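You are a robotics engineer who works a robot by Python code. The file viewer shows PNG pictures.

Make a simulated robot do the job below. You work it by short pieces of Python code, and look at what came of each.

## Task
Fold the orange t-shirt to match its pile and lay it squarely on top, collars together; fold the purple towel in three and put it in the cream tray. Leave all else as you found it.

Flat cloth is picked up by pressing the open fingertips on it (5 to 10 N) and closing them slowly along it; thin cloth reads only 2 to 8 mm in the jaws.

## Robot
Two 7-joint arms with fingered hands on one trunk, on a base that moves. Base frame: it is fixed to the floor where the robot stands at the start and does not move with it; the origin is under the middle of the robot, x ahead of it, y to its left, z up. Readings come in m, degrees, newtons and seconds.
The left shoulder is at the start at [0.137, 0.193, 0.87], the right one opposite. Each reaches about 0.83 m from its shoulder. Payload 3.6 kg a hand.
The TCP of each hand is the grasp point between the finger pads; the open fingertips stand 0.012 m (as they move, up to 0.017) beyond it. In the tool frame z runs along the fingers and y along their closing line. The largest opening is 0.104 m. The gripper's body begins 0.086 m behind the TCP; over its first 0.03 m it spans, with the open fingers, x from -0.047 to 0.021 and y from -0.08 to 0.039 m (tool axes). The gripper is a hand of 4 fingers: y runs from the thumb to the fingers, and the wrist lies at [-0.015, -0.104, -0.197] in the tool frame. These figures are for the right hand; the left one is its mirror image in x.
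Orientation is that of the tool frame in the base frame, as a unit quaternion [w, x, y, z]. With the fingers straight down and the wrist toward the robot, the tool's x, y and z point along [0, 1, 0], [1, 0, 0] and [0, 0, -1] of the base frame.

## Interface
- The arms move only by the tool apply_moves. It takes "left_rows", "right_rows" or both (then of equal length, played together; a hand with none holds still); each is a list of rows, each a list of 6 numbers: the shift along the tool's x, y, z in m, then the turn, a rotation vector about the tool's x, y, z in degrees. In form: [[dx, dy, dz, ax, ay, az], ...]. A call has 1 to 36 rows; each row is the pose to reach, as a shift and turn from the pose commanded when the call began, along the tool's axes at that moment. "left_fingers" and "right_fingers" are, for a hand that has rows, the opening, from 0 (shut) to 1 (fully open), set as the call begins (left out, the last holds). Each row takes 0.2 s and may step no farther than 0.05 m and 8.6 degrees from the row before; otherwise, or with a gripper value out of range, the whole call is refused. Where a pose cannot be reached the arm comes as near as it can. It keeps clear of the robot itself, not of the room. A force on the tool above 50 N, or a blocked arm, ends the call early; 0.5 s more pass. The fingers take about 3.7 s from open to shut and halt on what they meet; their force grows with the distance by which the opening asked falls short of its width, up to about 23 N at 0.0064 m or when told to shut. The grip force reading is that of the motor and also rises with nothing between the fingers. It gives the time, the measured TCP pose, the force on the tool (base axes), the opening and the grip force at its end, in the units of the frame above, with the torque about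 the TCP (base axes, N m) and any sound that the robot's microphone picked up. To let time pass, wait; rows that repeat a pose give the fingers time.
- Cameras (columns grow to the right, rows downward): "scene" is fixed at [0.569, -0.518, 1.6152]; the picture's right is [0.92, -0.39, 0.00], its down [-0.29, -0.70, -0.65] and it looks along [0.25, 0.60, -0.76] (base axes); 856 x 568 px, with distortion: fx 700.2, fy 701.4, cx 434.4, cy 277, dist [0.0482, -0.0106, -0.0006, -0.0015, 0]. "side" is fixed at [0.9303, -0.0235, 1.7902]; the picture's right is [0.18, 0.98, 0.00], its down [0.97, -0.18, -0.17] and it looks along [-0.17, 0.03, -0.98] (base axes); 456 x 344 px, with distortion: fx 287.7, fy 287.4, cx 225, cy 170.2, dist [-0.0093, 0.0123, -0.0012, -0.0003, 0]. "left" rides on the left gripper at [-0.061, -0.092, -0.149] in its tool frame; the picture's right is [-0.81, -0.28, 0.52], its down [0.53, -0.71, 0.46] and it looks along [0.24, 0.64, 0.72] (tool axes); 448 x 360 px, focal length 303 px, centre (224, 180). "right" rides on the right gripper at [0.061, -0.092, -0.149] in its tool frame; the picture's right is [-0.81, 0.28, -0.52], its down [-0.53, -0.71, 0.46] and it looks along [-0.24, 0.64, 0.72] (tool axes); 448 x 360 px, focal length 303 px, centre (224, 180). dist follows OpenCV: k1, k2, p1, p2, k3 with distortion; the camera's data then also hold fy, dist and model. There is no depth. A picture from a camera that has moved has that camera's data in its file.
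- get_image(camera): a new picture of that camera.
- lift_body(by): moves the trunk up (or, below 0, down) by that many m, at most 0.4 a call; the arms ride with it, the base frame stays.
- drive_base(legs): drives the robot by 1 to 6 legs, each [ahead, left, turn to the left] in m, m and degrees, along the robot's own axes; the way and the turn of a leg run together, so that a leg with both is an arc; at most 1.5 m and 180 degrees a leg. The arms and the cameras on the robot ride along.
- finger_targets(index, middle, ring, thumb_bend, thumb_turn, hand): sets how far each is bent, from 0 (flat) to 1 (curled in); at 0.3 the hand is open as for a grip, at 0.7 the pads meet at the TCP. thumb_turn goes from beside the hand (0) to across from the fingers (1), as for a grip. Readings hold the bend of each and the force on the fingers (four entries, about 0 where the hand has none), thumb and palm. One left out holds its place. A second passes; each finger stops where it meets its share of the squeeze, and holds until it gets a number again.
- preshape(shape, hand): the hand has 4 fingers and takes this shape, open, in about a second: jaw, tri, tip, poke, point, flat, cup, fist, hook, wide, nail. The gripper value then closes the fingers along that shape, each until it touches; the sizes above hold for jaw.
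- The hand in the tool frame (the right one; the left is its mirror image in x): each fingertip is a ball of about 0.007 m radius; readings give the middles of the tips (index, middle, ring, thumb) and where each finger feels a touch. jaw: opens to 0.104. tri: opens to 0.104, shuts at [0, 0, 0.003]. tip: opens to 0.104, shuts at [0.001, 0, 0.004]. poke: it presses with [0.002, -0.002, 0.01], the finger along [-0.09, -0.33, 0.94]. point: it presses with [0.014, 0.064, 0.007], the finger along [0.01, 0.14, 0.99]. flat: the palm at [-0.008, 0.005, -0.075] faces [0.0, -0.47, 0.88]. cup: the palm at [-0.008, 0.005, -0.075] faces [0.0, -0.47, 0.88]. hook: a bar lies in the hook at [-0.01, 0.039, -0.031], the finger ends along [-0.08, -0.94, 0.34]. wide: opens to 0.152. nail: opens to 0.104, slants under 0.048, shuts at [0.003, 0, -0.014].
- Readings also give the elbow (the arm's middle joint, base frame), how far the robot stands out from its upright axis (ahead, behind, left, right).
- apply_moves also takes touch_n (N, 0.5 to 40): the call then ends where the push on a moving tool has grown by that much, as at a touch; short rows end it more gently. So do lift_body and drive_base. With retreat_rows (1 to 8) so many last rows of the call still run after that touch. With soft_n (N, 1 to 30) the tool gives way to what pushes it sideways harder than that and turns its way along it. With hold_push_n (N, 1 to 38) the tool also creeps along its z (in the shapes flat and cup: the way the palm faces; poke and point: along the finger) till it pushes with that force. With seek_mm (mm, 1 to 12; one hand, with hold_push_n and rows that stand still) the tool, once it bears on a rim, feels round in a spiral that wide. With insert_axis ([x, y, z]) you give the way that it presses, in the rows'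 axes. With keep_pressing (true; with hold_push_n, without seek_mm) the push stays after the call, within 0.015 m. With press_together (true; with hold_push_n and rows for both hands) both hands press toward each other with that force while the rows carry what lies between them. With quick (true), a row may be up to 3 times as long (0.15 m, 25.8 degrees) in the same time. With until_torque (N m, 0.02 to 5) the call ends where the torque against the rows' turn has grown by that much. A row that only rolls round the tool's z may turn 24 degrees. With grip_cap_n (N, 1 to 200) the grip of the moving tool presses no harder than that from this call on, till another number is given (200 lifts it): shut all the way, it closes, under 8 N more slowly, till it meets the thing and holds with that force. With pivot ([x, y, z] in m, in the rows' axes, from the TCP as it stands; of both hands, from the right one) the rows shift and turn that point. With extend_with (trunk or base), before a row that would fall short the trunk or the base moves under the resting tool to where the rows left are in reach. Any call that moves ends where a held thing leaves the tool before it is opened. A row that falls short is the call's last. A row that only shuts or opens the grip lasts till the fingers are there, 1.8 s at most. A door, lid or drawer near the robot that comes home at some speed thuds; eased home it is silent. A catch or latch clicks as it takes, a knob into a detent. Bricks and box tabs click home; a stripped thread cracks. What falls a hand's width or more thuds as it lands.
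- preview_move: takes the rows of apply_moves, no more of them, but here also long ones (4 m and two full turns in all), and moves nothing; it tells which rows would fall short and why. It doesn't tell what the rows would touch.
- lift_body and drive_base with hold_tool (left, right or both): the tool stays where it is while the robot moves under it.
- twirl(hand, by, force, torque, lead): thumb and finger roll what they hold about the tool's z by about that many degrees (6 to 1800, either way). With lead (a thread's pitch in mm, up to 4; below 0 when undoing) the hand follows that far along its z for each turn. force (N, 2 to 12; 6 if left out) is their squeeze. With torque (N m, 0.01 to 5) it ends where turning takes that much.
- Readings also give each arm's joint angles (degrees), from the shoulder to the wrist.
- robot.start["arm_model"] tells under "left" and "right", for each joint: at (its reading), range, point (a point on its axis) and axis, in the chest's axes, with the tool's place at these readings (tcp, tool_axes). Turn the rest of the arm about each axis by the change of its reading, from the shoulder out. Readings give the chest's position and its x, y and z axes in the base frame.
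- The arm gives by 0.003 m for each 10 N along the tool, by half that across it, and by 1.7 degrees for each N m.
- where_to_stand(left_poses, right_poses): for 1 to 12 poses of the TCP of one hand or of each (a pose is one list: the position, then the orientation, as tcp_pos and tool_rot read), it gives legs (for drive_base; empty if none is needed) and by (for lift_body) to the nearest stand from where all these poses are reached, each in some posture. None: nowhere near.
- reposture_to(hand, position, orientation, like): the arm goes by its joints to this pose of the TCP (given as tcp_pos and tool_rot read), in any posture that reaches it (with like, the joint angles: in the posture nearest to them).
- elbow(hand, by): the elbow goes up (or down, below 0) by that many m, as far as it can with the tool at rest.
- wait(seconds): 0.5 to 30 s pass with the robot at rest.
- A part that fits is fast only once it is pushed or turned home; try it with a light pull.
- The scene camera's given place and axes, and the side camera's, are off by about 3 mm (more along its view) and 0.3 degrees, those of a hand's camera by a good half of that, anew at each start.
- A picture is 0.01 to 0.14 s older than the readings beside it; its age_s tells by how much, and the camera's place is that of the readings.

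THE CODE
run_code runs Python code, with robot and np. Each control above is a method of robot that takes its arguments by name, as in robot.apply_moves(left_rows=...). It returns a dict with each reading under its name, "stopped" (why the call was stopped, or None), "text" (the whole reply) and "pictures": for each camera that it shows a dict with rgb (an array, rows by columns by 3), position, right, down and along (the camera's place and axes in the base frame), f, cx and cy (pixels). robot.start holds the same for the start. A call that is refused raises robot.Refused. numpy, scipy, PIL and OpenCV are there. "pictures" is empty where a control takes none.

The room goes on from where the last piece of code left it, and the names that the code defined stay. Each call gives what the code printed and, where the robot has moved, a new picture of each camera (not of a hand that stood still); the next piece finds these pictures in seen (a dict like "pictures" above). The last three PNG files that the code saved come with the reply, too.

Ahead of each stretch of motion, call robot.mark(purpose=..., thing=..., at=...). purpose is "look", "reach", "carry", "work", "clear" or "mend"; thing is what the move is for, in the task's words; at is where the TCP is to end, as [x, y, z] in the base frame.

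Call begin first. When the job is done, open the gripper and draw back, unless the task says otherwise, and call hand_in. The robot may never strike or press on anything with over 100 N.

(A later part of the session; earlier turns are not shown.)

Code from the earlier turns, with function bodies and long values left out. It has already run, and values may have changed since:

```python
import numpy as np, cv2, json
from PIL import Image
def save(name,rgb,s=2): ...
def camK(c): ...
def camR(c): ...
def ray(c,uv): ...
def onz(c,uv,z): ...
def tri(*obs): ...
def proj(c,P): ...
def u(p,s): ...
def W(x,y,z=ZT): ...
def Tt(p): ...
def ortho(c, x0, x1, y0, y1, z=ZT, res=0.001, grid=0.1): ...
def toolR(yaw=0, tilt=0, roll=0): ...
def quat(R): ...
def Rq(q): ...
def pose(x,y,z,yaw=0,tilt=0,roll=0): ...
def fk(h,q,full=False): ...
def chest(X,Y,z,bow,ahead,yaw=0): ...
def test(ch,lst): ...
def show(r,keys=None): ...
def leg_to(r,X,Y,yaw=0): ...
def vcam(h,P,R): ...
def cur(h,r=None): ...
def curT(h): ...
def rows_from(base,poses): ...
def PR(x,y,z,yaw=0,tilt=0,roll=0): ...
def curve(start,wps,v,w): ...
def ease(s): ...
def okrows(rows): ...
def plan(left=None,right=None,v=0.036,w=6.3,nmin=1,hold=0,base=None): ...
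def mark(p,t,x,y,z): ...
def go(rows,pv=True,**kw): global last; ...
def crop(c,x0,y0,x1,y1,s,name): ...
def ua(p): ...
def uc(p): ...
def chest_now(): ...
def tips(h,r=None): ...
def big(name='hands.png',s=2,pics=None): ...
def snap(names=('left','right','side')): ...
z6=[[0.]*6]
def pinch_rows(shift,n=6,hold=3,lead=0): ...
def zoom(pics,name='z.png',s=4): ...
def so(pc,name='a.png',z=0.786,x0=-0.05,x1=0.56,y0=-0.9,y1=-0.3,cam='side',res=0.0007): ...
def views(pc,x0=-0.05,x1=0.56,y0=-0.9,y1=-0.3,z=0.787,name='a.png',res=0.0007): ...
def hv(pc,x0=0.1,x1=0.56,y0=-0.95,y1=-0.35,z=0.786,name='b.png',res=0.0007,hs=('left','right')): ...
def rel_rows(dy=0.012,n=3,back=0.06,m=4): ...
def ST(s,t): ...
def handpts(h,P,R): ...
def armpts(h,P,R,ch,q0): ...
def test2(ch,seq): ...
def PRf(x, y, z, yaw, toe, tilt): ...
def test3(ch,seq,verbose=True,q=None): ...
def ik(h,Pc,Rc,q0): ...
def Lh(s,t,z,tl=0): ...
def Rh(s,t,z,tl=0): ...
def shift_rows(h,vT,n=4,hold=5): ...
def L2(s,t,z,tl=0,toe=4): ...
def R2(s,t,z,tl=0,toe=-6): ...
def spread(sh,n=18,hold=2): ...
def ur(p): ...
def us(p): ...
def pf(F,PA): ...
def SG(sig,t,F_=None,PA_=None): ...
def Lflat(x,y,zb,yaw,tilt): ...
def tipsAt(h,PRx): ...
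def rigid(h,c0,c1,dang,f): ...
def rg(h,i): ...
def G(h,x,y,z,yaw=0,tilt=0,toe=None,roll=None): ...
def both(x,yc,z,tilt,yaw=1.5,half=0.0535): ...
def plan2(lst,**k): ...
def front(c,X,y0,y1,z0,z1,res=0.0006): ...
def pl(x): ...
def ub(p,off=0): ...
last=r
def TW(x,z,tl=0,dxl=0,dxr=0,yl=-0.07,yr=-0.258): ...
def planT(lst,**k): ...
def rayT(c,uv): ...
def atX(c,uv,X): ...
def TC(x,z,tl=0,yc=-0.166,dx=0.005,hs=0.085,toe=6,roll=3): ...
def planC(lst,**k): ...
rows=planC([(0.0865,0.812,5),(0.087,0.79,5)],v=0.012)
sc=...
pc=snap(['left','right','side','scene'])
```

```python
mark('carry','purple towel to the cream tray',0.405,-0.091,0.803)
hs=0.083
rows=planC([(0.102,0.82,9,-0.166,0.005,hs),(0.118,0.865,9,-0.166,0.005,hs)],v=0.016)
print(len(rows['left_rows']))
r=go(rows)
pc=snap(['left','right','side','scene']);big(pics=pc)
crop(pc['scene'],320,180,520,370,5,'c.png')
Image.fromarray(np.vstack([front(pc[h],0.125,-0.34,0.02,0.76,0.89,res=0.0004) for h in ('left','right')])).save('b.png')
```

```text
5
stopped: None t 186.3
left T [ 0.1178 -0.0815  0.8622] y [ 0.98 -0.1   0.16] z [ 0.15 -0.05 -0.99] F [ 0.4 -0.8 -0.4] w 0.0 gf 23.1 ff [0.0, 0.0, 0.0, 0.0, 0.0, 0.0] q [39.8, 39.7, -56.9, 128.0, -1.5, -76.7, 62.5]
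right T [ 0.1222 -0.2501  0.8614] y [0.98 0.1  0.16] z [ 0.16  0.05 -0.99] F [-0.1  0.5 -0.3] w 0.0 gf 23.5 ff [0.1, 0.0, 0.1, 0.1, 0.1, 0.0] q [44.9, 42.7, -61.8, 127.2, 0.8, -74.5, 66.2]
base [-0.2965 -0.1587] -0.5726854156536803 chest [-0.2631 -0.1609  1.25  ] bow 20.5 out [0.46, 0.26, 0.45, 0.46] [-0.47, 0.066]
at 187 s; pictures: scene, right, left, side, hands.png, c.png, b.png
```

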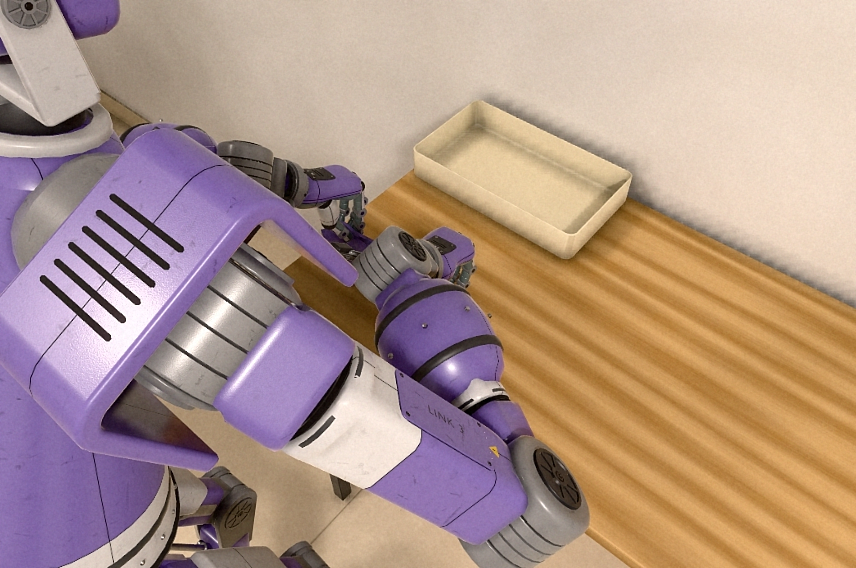

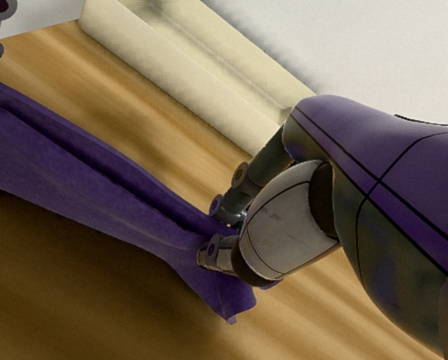

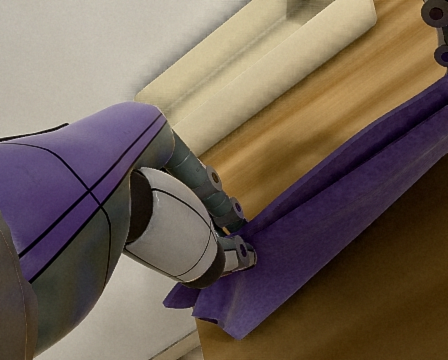

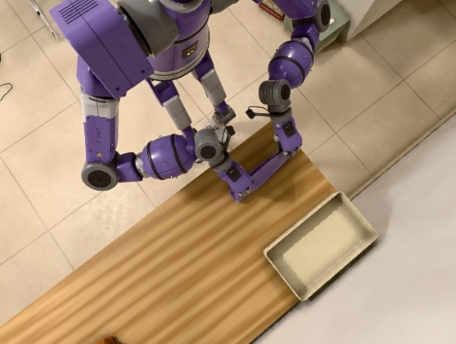

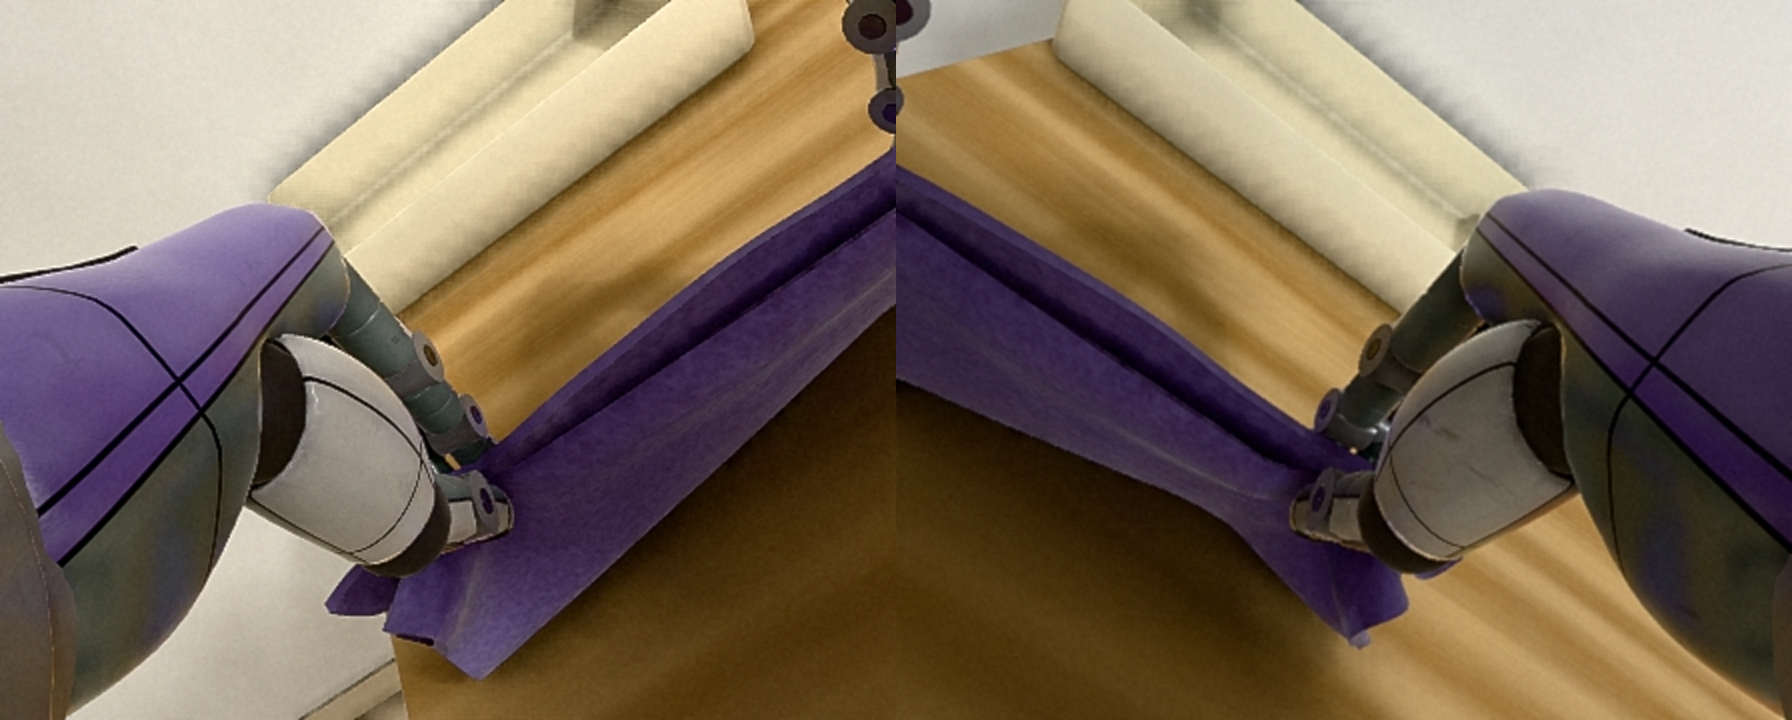

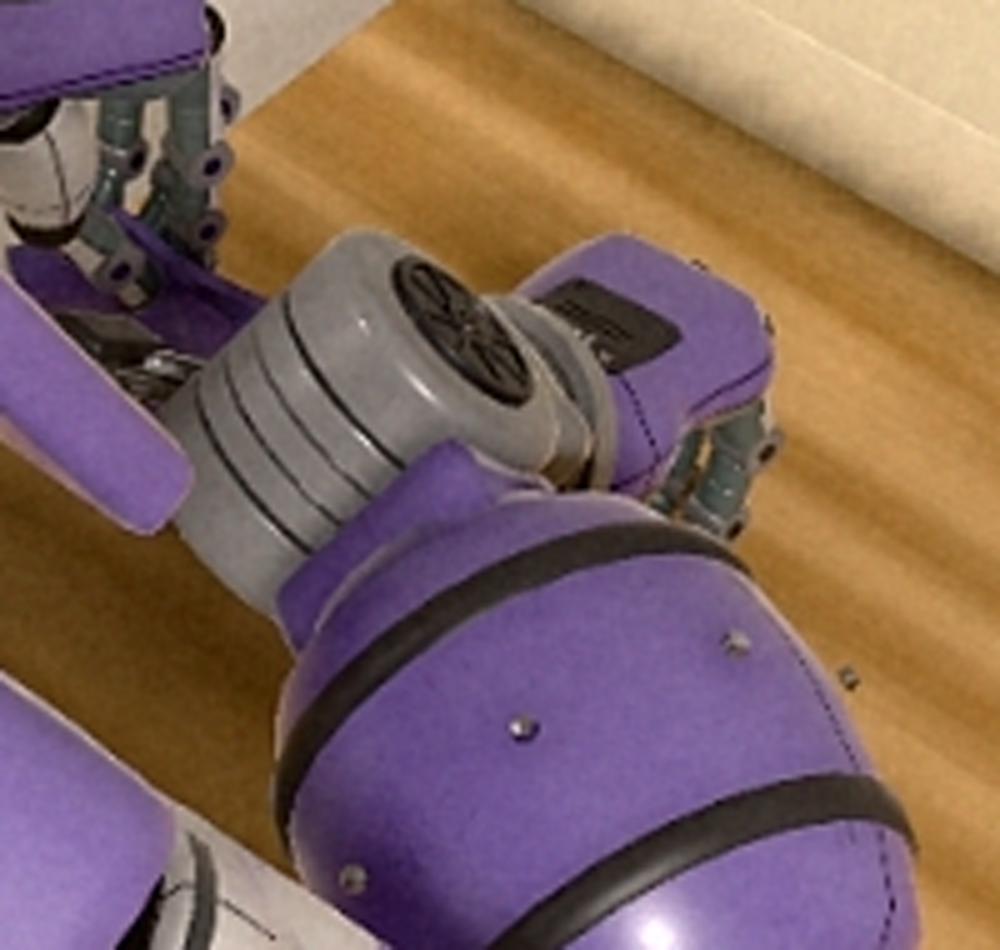

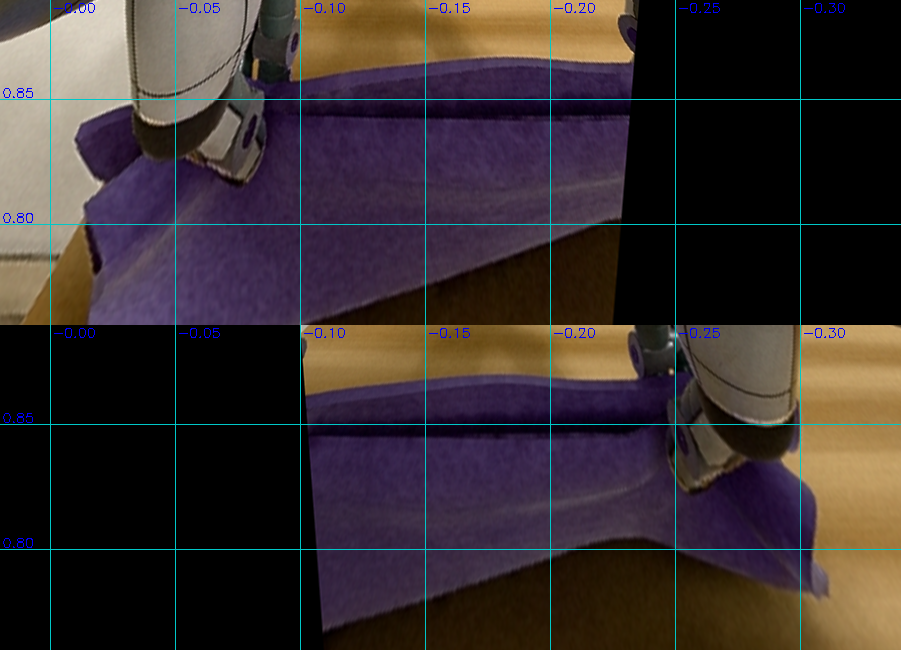

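```python
Image.fromarray(ortho(pc['side'],0.03,0.22,-0.34,0.02,z=0.82,res=0.0003,grid=0.05)).save('a.png')
def enh(im,g=0.55):
    return (255*(np.clip(im.astype(float)/255*1.3,0,1))**g).astype(np.uint8)
Image.fromarray(np.hstack([cv2.resize(enh(np.asarray(pc[h]['rgb'])),None,fx=2.2,fy=2.2,interpolation=cv2.INTER_CUBIC) for h in ('left','right')])).save('hands.png')
Image.fromarray(np.hstack([enh(ortho(pc[h],0.03,0.25,-0.34,0.02,z=0.786,res=0.0004,grid=0.05)) for h in ('left','right')])).save('b.png')
print(Tt(np.array(pc['left']['position'])),Tt(np.array(pc['right']['position'])))
print(tips('left'),tips('right'))
```

```text
[-0.0017 -0.1258  0.997 ] [ 0.0026 -0.2066  0.9952]
[[ 0.1222 -0.0897  0.8576]
 [ 0.1242 -0.0717  0.8584]
 [ 0.1211 -0.053   0.8619]
 [ 0.1077 -0.0827  0.8578]] [[ 0.127  -0.2431  0.8577]
 [ 0.1282 -0.2593  0.8567]
 [ 0.1245 -0.2775  0.8606]
 [ 0.1109 -0.2495  0.8554]]
at 187 s; pictures: a.png, hands.png, b.png
```

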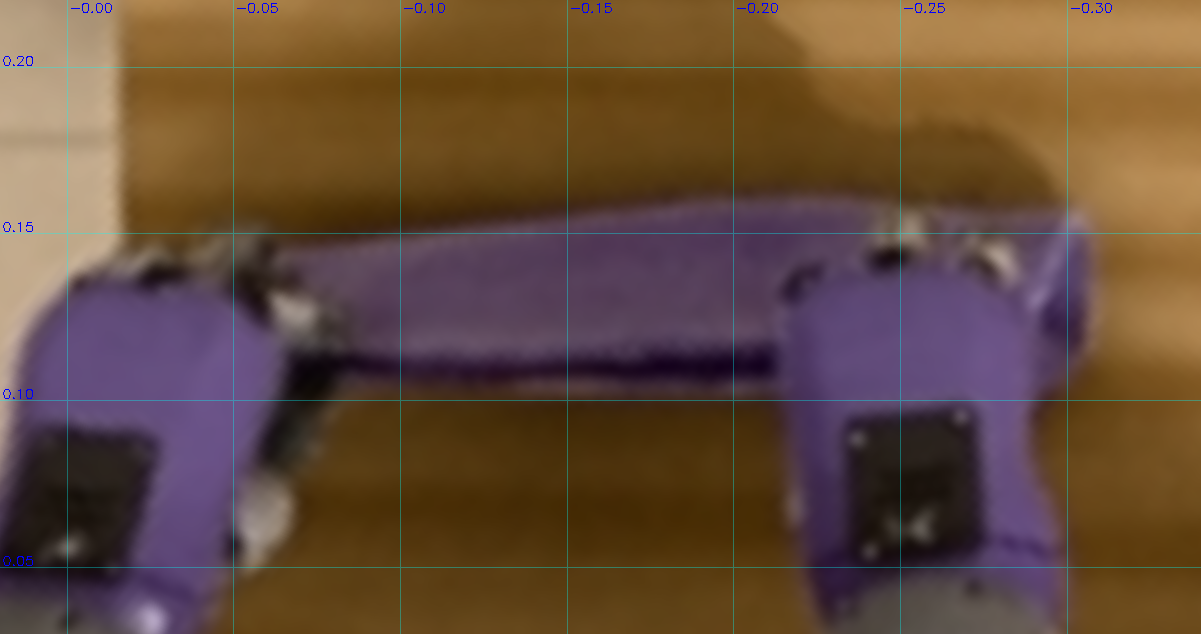

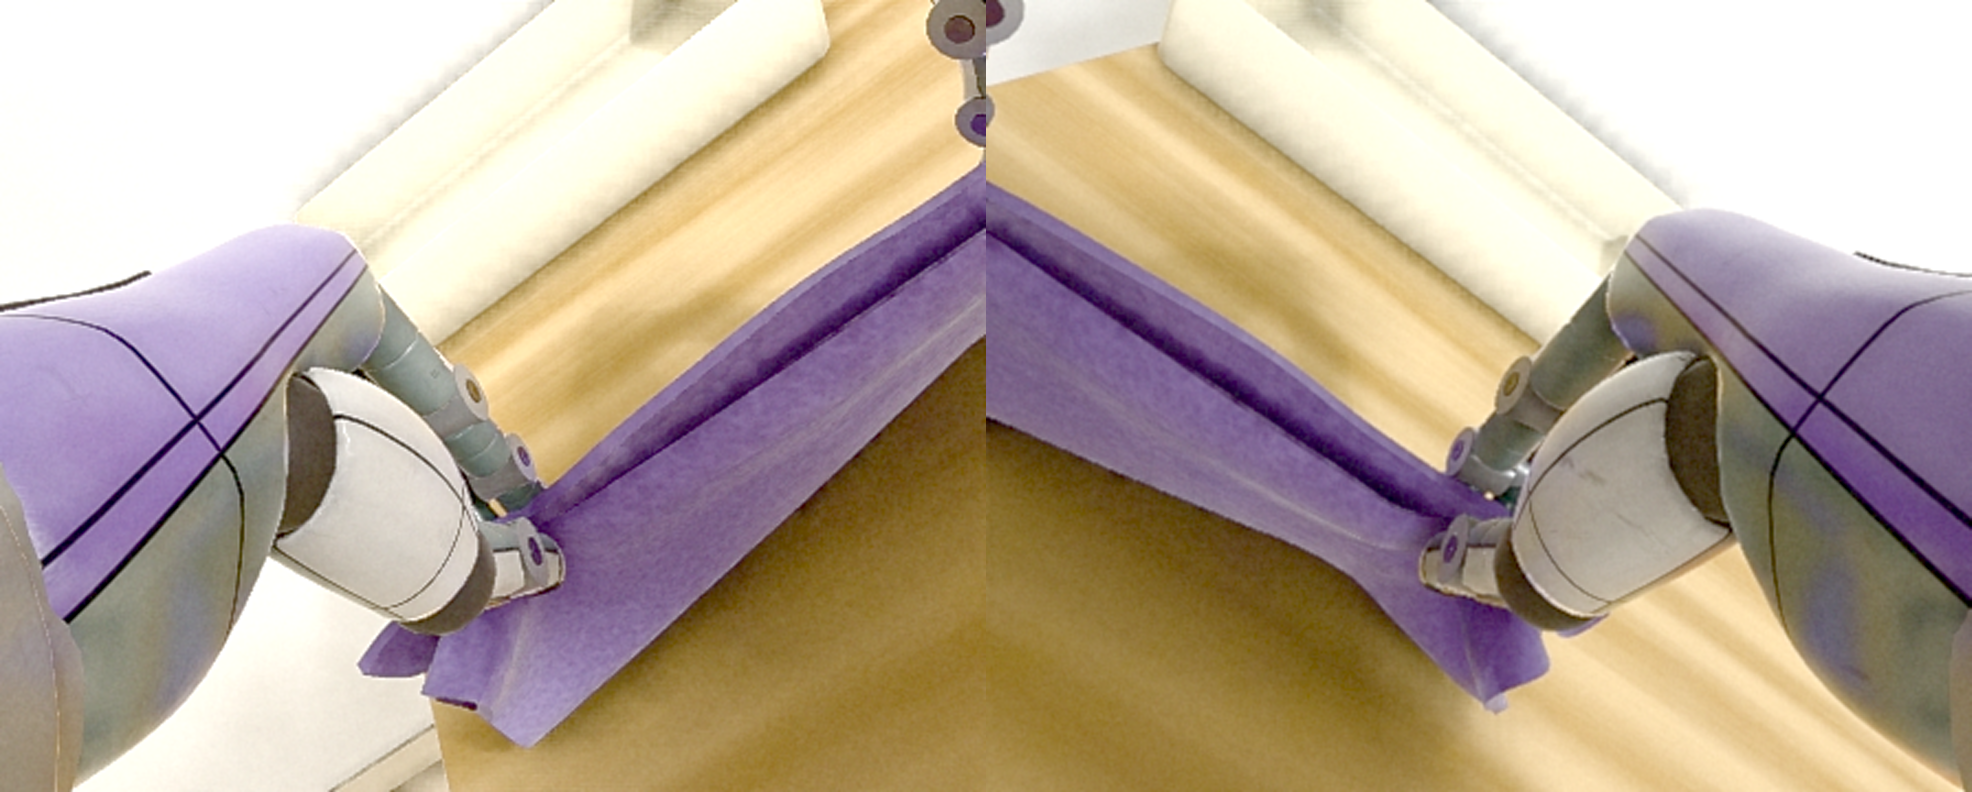

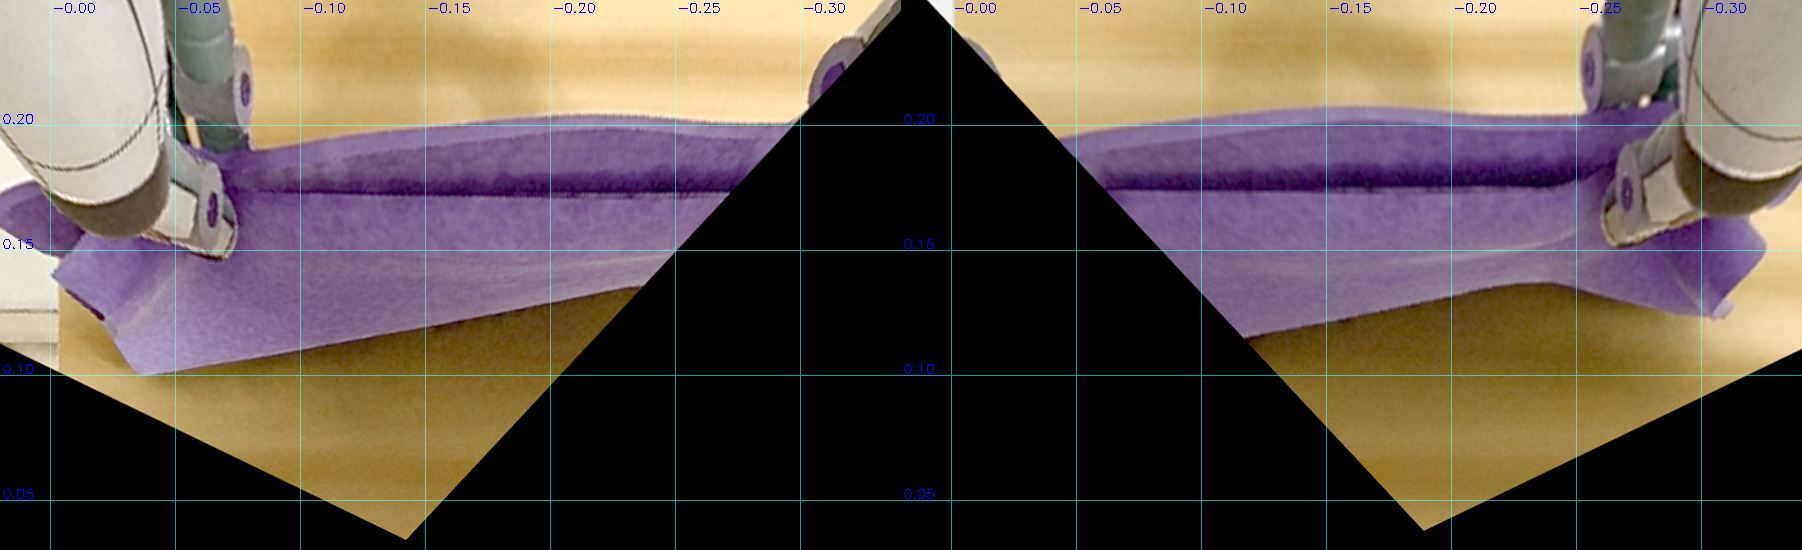

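```python
rows=planC([(0.14,0.915,9,-0.166,0.005,hs),(0.195,0.958,9,-0.168,0.004,hs),(0.28,0.974,9,-0.171,0.002,hs),(0.375,0.972,9,-0.174,0.0,hs)],v=0.028)
print(len(rows['left_rows']))
r=go(rows)
pc=snap(['left','right','side','scene']);big(pics=pc)
crop(pc['scene'],340,60,660,300,3,'c.png')
Image.fromarray(ortho(pc['side'],0.25,0.58,-0.38,0.04,z=0.851,res=0.0005,grid=0.05)).save('a.png')
```

```text
12
stopped: None t 189.7
left T [ 0.3746 -0.0912  0.9712] y [ 0.98 -0.1   0.16] z [ 0.16 -0.05 -0.99] F [ 0.4 -0.2 -0.4] w 0.0 gf 23.0 ff [0.0, 0.1, 0.0, 0.0, 0.1, 0.0] q [74.9, 19.1, -47.6, 78.4, 24.8, -67.2, 36.7]
right T [ 0.3756 -0.259   0.971 ] y [0.98 0.1  0.16] z [ 0.16  0.05 -0.99] F [ 0.   0.2 -0.2] w 0.0 gf 23.4 ff [0.1, 0.0, 0.0, 0.1, 0.0, 0.0] q [77.9, 23.5, -52.8, 78.2, 30.3, -64.1, 37.7]
base [-0.2965 -0.1587] -0.5726854156536803 chest [-0.2632 -0.1609  1.2499] bow 20.5 out [0.71, 0.26, 0.35, 0.38] [-0.47, 0.066]
at 190 s; pictures: scene, right, left, side, hands.png, c.png, a.png
```

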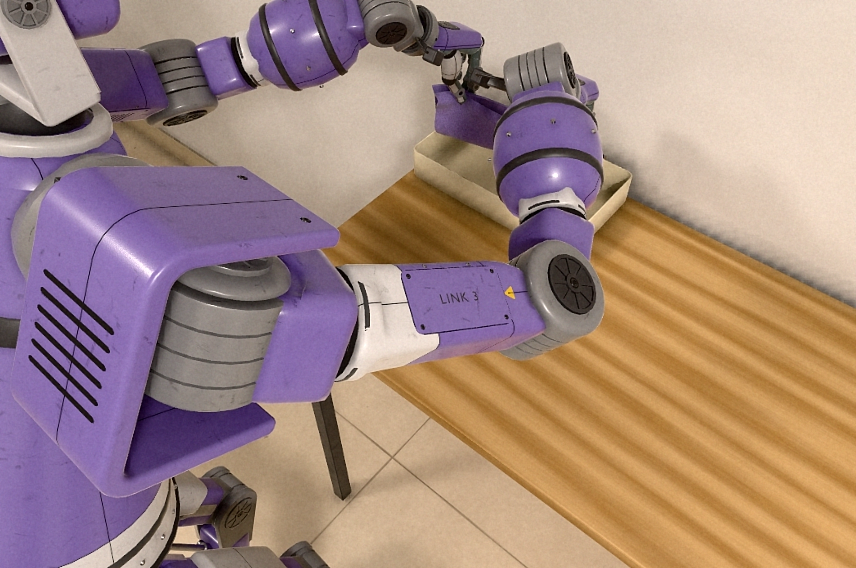

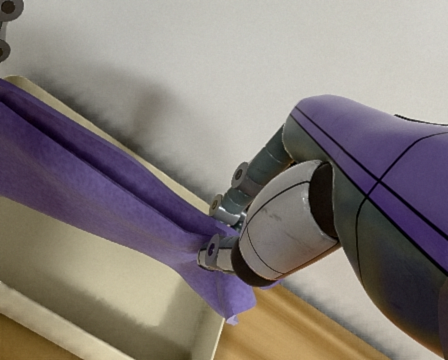

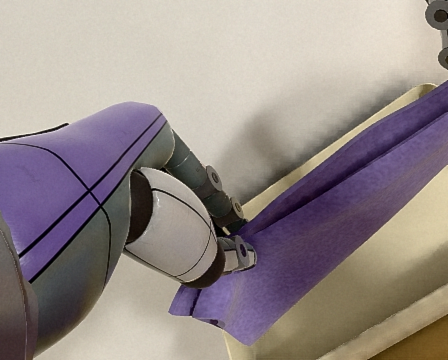

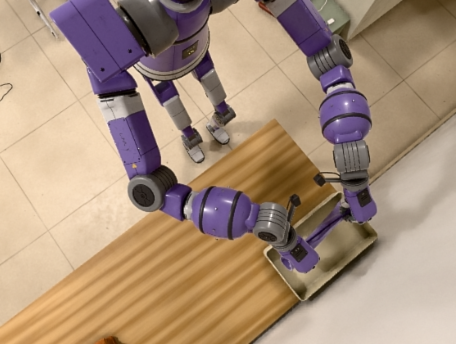

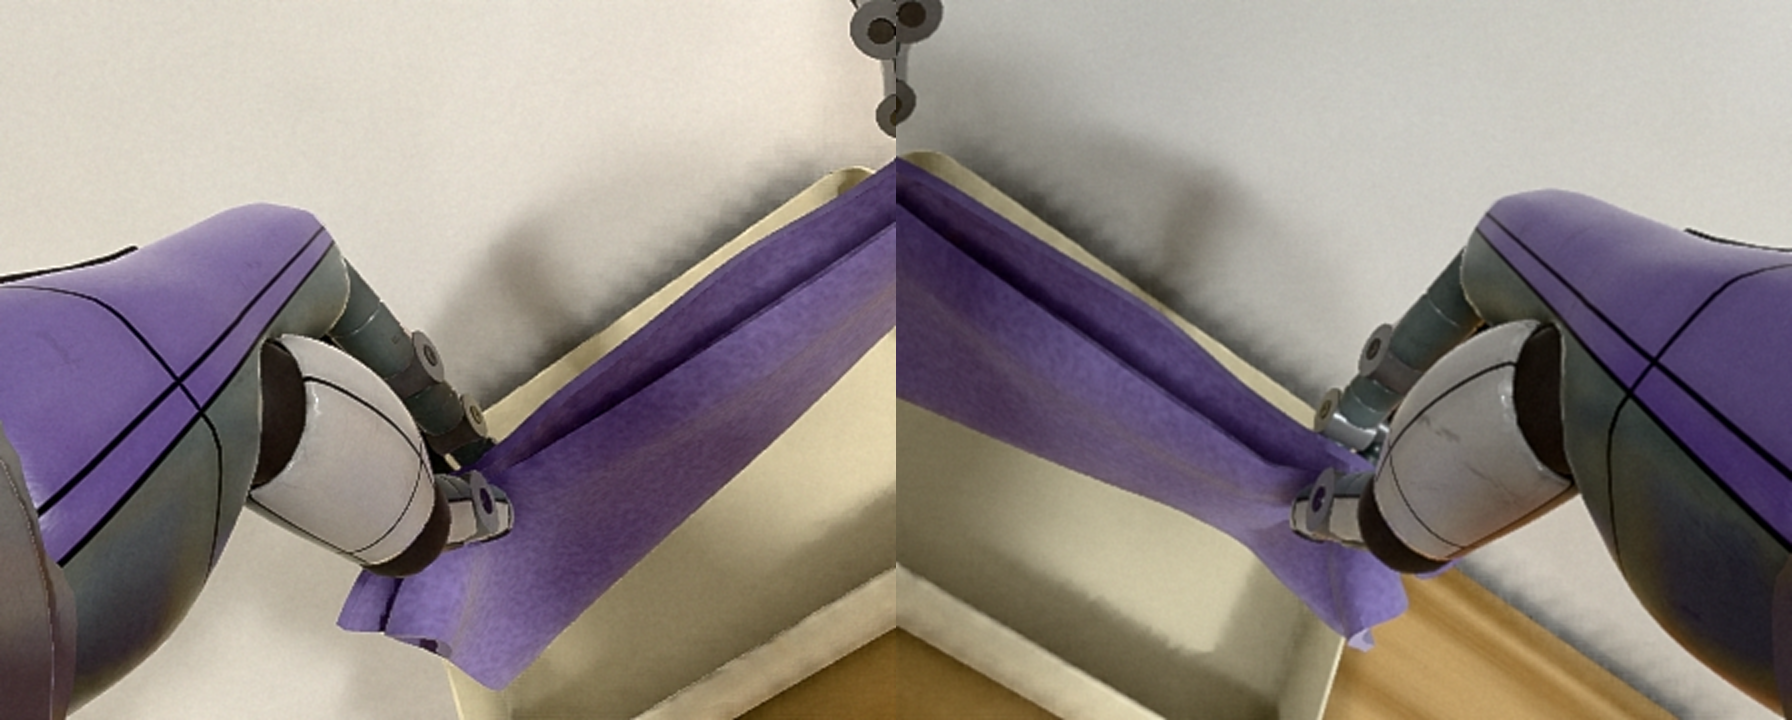

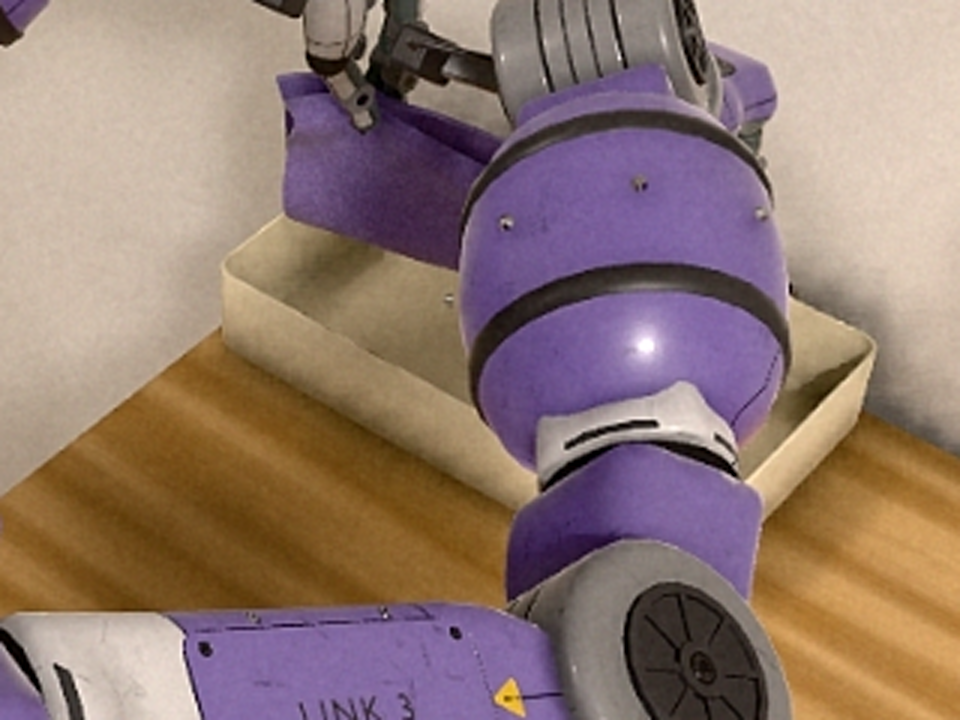

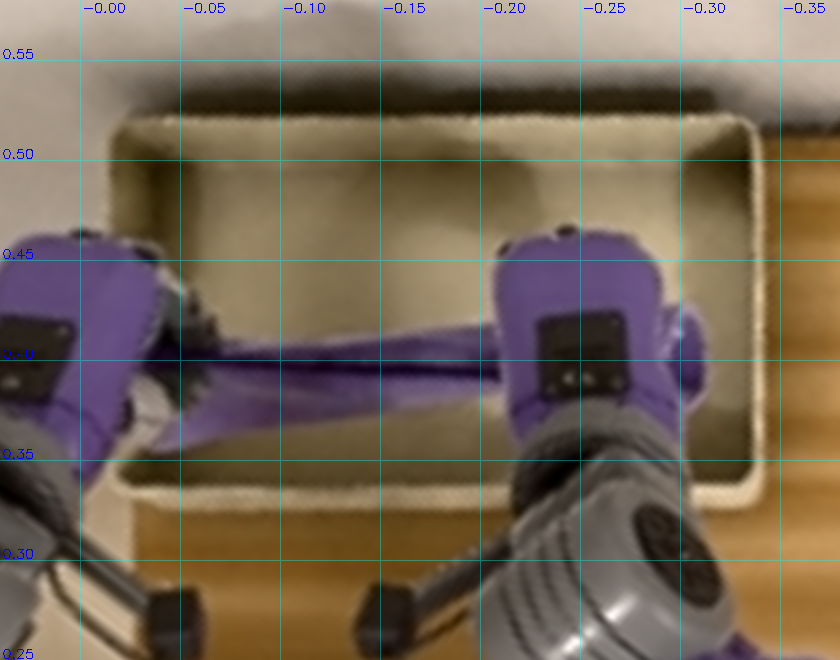

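```python
p,e=tri((pc['scene'],(435.7,131.7)),(pc['left'],(250,345)));print('left bottom',Tt(p),e)
p,e=tri((pc['scene'],(433,85.5)),(pc['left'],(169,314)));print('left top corner',Tt(p),e)
Image.fromarray(np.hstack([ortho(pc[h],0.28,0.56,-0.38,0.04,z=0.851,res=0.0005,grid=0.05) for h in ('left','right')])).save('b.png')
lay=[(0.462,0.93,18,-0.174,-0.006,hs),(0.474,0.885,22,-0.174,-0.012,hs),(0.462,0.868,18,-0.174,-0.01,hs),(0.436,0.852,9,-0.174,-0.005,hs),(0.417,0.832,0,-0.174,-0.002,hs),(0.407,0.809,-5,-0.174,0,hs)]
print(test3(chest(-0.2265,-0.159,1.249,20.6,0.033),[TC(*a) for a in lay]))
print(leg_to(last,-0.2265,-0.159,-0.5))
```

```text
left bottom [ 0.3464 -0.0539  0.9003] [0.0004, 0.0004]
left top corner [ 0.3361 -0.057   0.9941] [0.0003, 0.0003]
L [ 73.  20. -56.  75.  15. -52.  46.] 0.000 43 R [ 72.  25. -56.  78.  18. -51.  45.] 0.000 48 clear 0.036 (7, 7)
L [ 71.  18. -59.  67.   7. -41.  53.] 0.000 41 R [ 67.  23. -56.  73.   8. -42.  51.] 0.000 46 clear 0.037 (7, 7)
L [ 71.  19. -61.  66.  11. -43.  52.] 0.000 42 R [ 68.  23. -58.  72.  12. -43.  49.] 0.000 46 clear 0.036 (7, 7)
L [ 72.  19. -63.  67.  22. -49.  47.] 0.000 42 R [ 70.  23. -60.  71.  23. -49.  44.] 0.000 46 clear 0.036 (7, 7)
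L [ 74.  18. -65.  63.  33. -53.  42.] 0.000 41 R [ 73.  22. -62.  66.  34. -53.  39.] 0.000 45 clear 0.036 (7, 7)
L [ 75.  16. -67.  57.  38. -53.  39.] 0.000 39 R [ 74.  20. -64.  59.  39. -52.  36.] 0.000 43 clear 0.036 (7, 7)
[ 0.    39.21   0.036]
[0.07004899577468747, 0.0003452677824303896, 0.07268541565367831]
at 190 s; pictures: b.png
```

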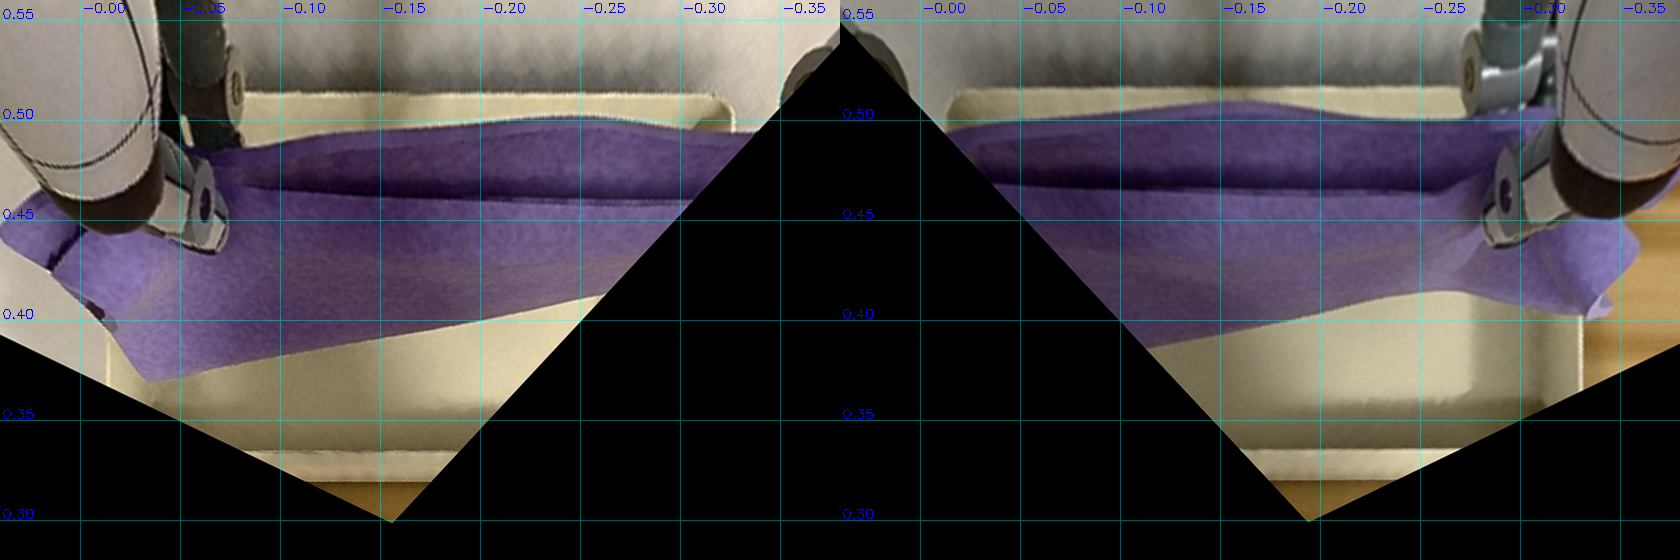

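```python
r=robot.drive_base(legs=[[0.07,0,0]]);last=r;show(r)
rows=planC([(0.462,0.935,17,-0.172,-0.006,hs),(0.474,0.885,22,-0.172,-0.012,hs)],v=0.02)
print(len(rows['left_rows']))
r=go(rows)
pc=snap(['left','right','side','scene']);big(pics=pc)
crop(pc['scene'],380,60,660,280,3.5,'c.png')
Image.fromarray(ortho(pc['side'],0.28,0.58,-0.38,0.04,z=0.80,res=0.0005,grid=0.05)).save('a.png')
```

```text
stopped: None t 191.4
left T [ 0.446  -0.0914  0.9703] y [ 0.98 -0.1   0.16] z [ 0.16 -0.05 -0.99] F [ 0.3 -0.6 -0.9] w 0.0 gf 23.0 ff [0.0, 0.0, 0.1, 0.0, 0.0, 0.0] q [74.9, 19.2, -47.6, 78.4, 24.7, -67.2, 36.8]
right T [ 0.447  -0.2593  0.97  ] y [0.98 0.1  0.16] z [ 0.15  0.05 -0.99] F [ 0.1  0.5 -0.2] w 0.0 gf 23.9 ff [0.0, 0.0, 0.0, 0.1, 0.0, 0.1] q [77.8, 23.6, -52.8, 78.3, 30.2, -64.1, 37.8]
base [-0.2216 -0.162 ] -0.6726854156536781 chest [-0.1913 -0.1615  1.2499] bow 20.6 out [0.71, 0.26, 0.35, 0.38] [-0.469, 0.067]
5
stopped: None t 193.0
left T [ 0.4736 -0.089   0.8857] y [ 0.92 -0.11  0.38] z [ 0.37 -0.05 -0.93] F [ 0.4 -0.2 -0.3] w 0.0 gf 22.8 ff [0.0, 0.0, 0.1, 0.0, 0.0, 0.1] q [65.1, 16.3, -48.3, 68.2, 4.8, -42.4, 44.1]
right T [ 0.4612 -0.2546  0.8856] y [0.92 0.11 0.38] z [ 0.38  0.06 -0.92] F [-0.   0.1 -0.3] w 0.0 gf 22.7 ff [0.0, 0.0, 0.0, 0.0, 0.0, 0.0] q [65.5, 21.0, -52.8, 72.6, 6.8, -42.2, 47.7]
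base [-0.2214 -0.162 ] -0.6726854156536781 chest [-0.1921 -0.1615  1.2499] bow 20.5 out [0.73, 0.26, 0.34, 0.36] [-0.469, 0.067]
at 193 s; pictures: scene, right, left, side, hands.png, c.png, a.png
```

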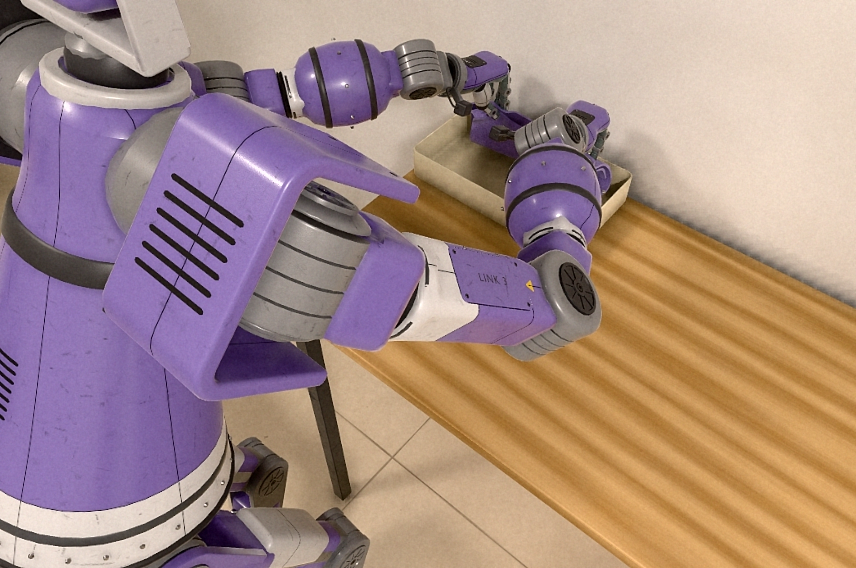

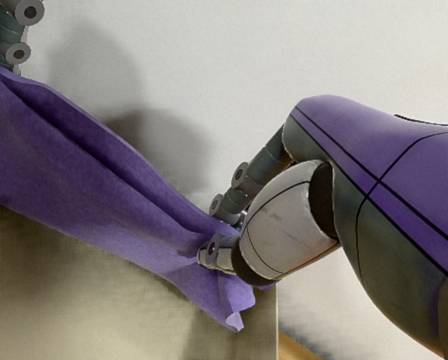

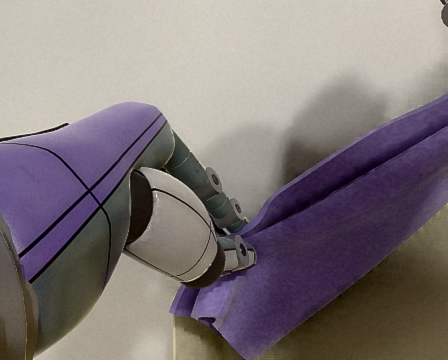

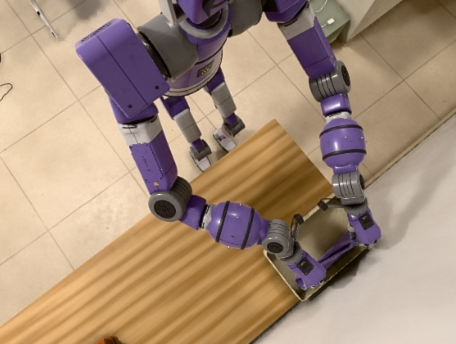

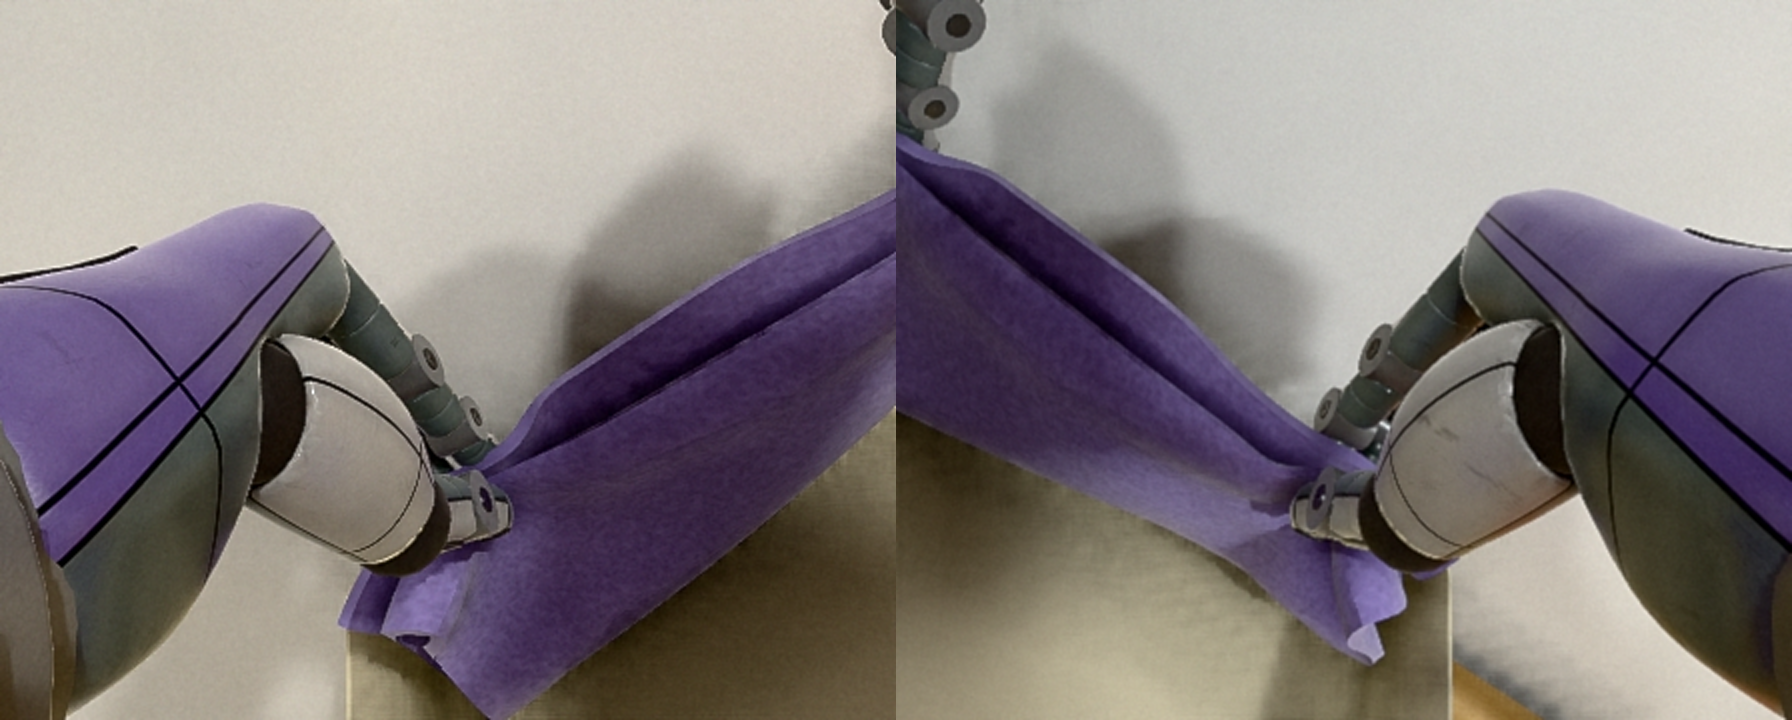

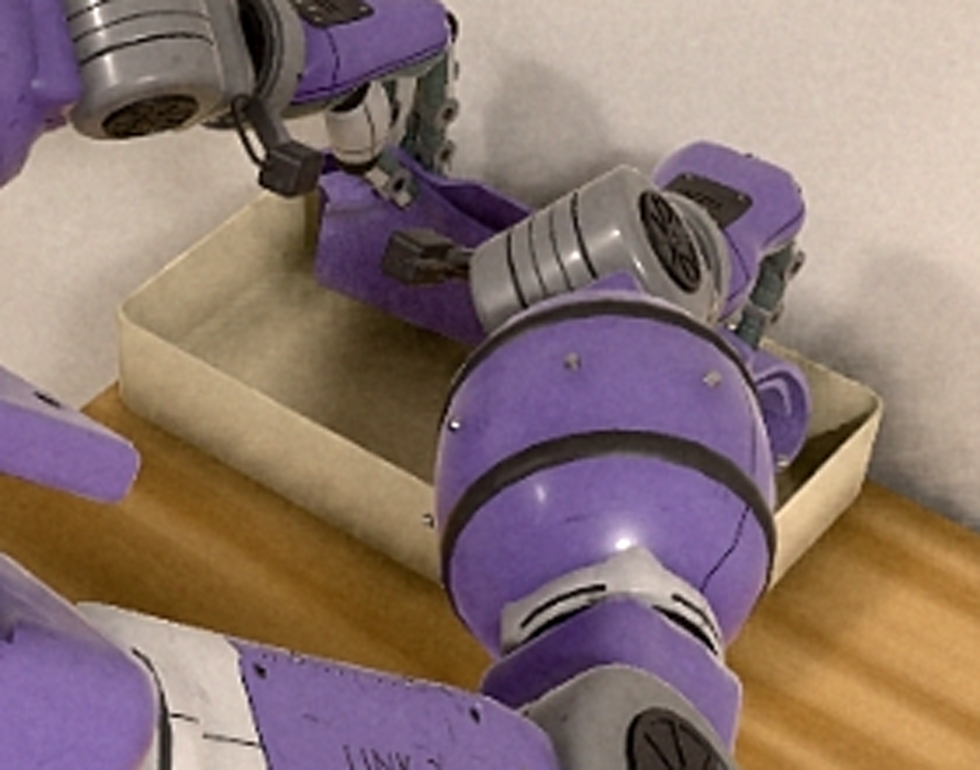

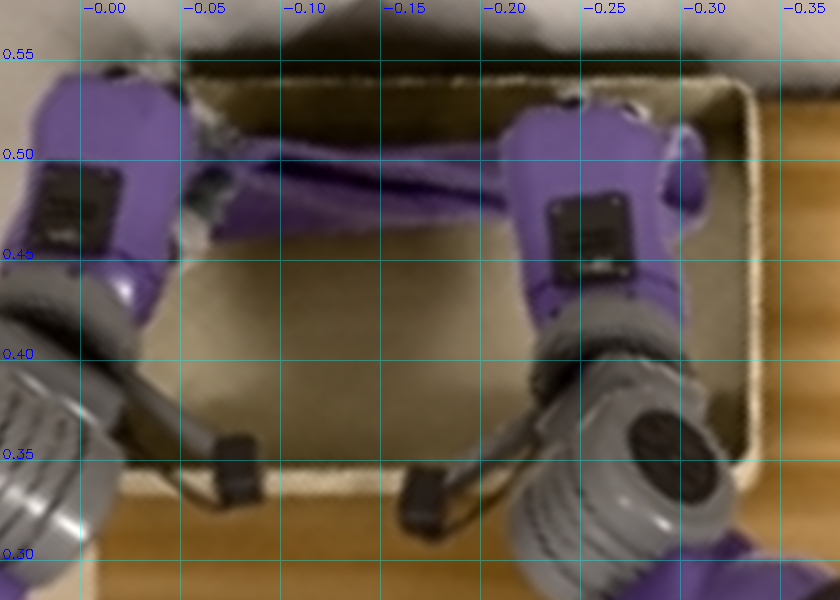

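```python
rows=planC([(0.471,0.864,19,-0.172,-0.011,hs),(0.451,0.851,12,-0.172,-0.007,hs),(0.427,0.832,3,-0.172,-0.003,hs),(0.406,0.809,-4,-0.172,0.0,hs)],v=0.014,w=4)
print(len(rows['left_rows']))
r=go(rows)
print(tips('left'),tips('right'))
pc=snap(['left','right','side','scene']);big(pics=pc)
Image.fromarray(ortho(pc['side'],0.28,0.58,-0.38,0.04,z=0.80,res=0.0005,grid=0.05)).save('a.png')
hv(pc,0.32,0.54,-0.35,0.0,z=0.797,res=0.0004)
```

```text
8
stopped: None t 195.5
left T [ 0.4063 -0.0892  0.8097] y [ 0.99 -0.1  -0.06] z [-0.07 -0.05 -1.  ] F [ 1.4 -0.5  1. ] w 0.0 gf 23.1 ff [0.1, 0.0, 0.1, 0.0, 0.0, 0.0] q [67.4, 14.8, -51.7, 60.9, 28.2, -56.5, 33.3]
right T [ 0.4066 -0.255   0.81  ] y [ 0.99  0.1  -0.07] z [-0.07  0.05 -1.  ] F [ 1.1 -0.5  1. ] w 0.0 gf 22.8 ff [0.1, 0.1, 0.0, 0.1, 0.0, 0.1] q [70.2, 17.6, -57.2, 60.3, 33.9, -54.3, 33.4]
base [-0.2213 -0.1621] -0.6726854156536781 chest [-0.192  -0.1616  1.25  ] bow 20.5 out [0.68, 0.26, 0.33, 0.34] [-0.469, 0.067]
[[ 0.41   -0.0976  0.8051]
 [ 0.412  -0.08    0.8061]
 [ 0.4094 -0.0607  0.8086]
 [ 0.3942 -0.0907  0.8071]] [[ 0.41   -0.247   0.8054]
 [ 0.4113 -0.2653  0.8059]
 [ 0.408  -0.2828  0.8085]
 [ 0.3943 -0.2549  0.8067]]
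at 196 s; pictures: scene, right, left, side, hands.png, a.png, b.png
```

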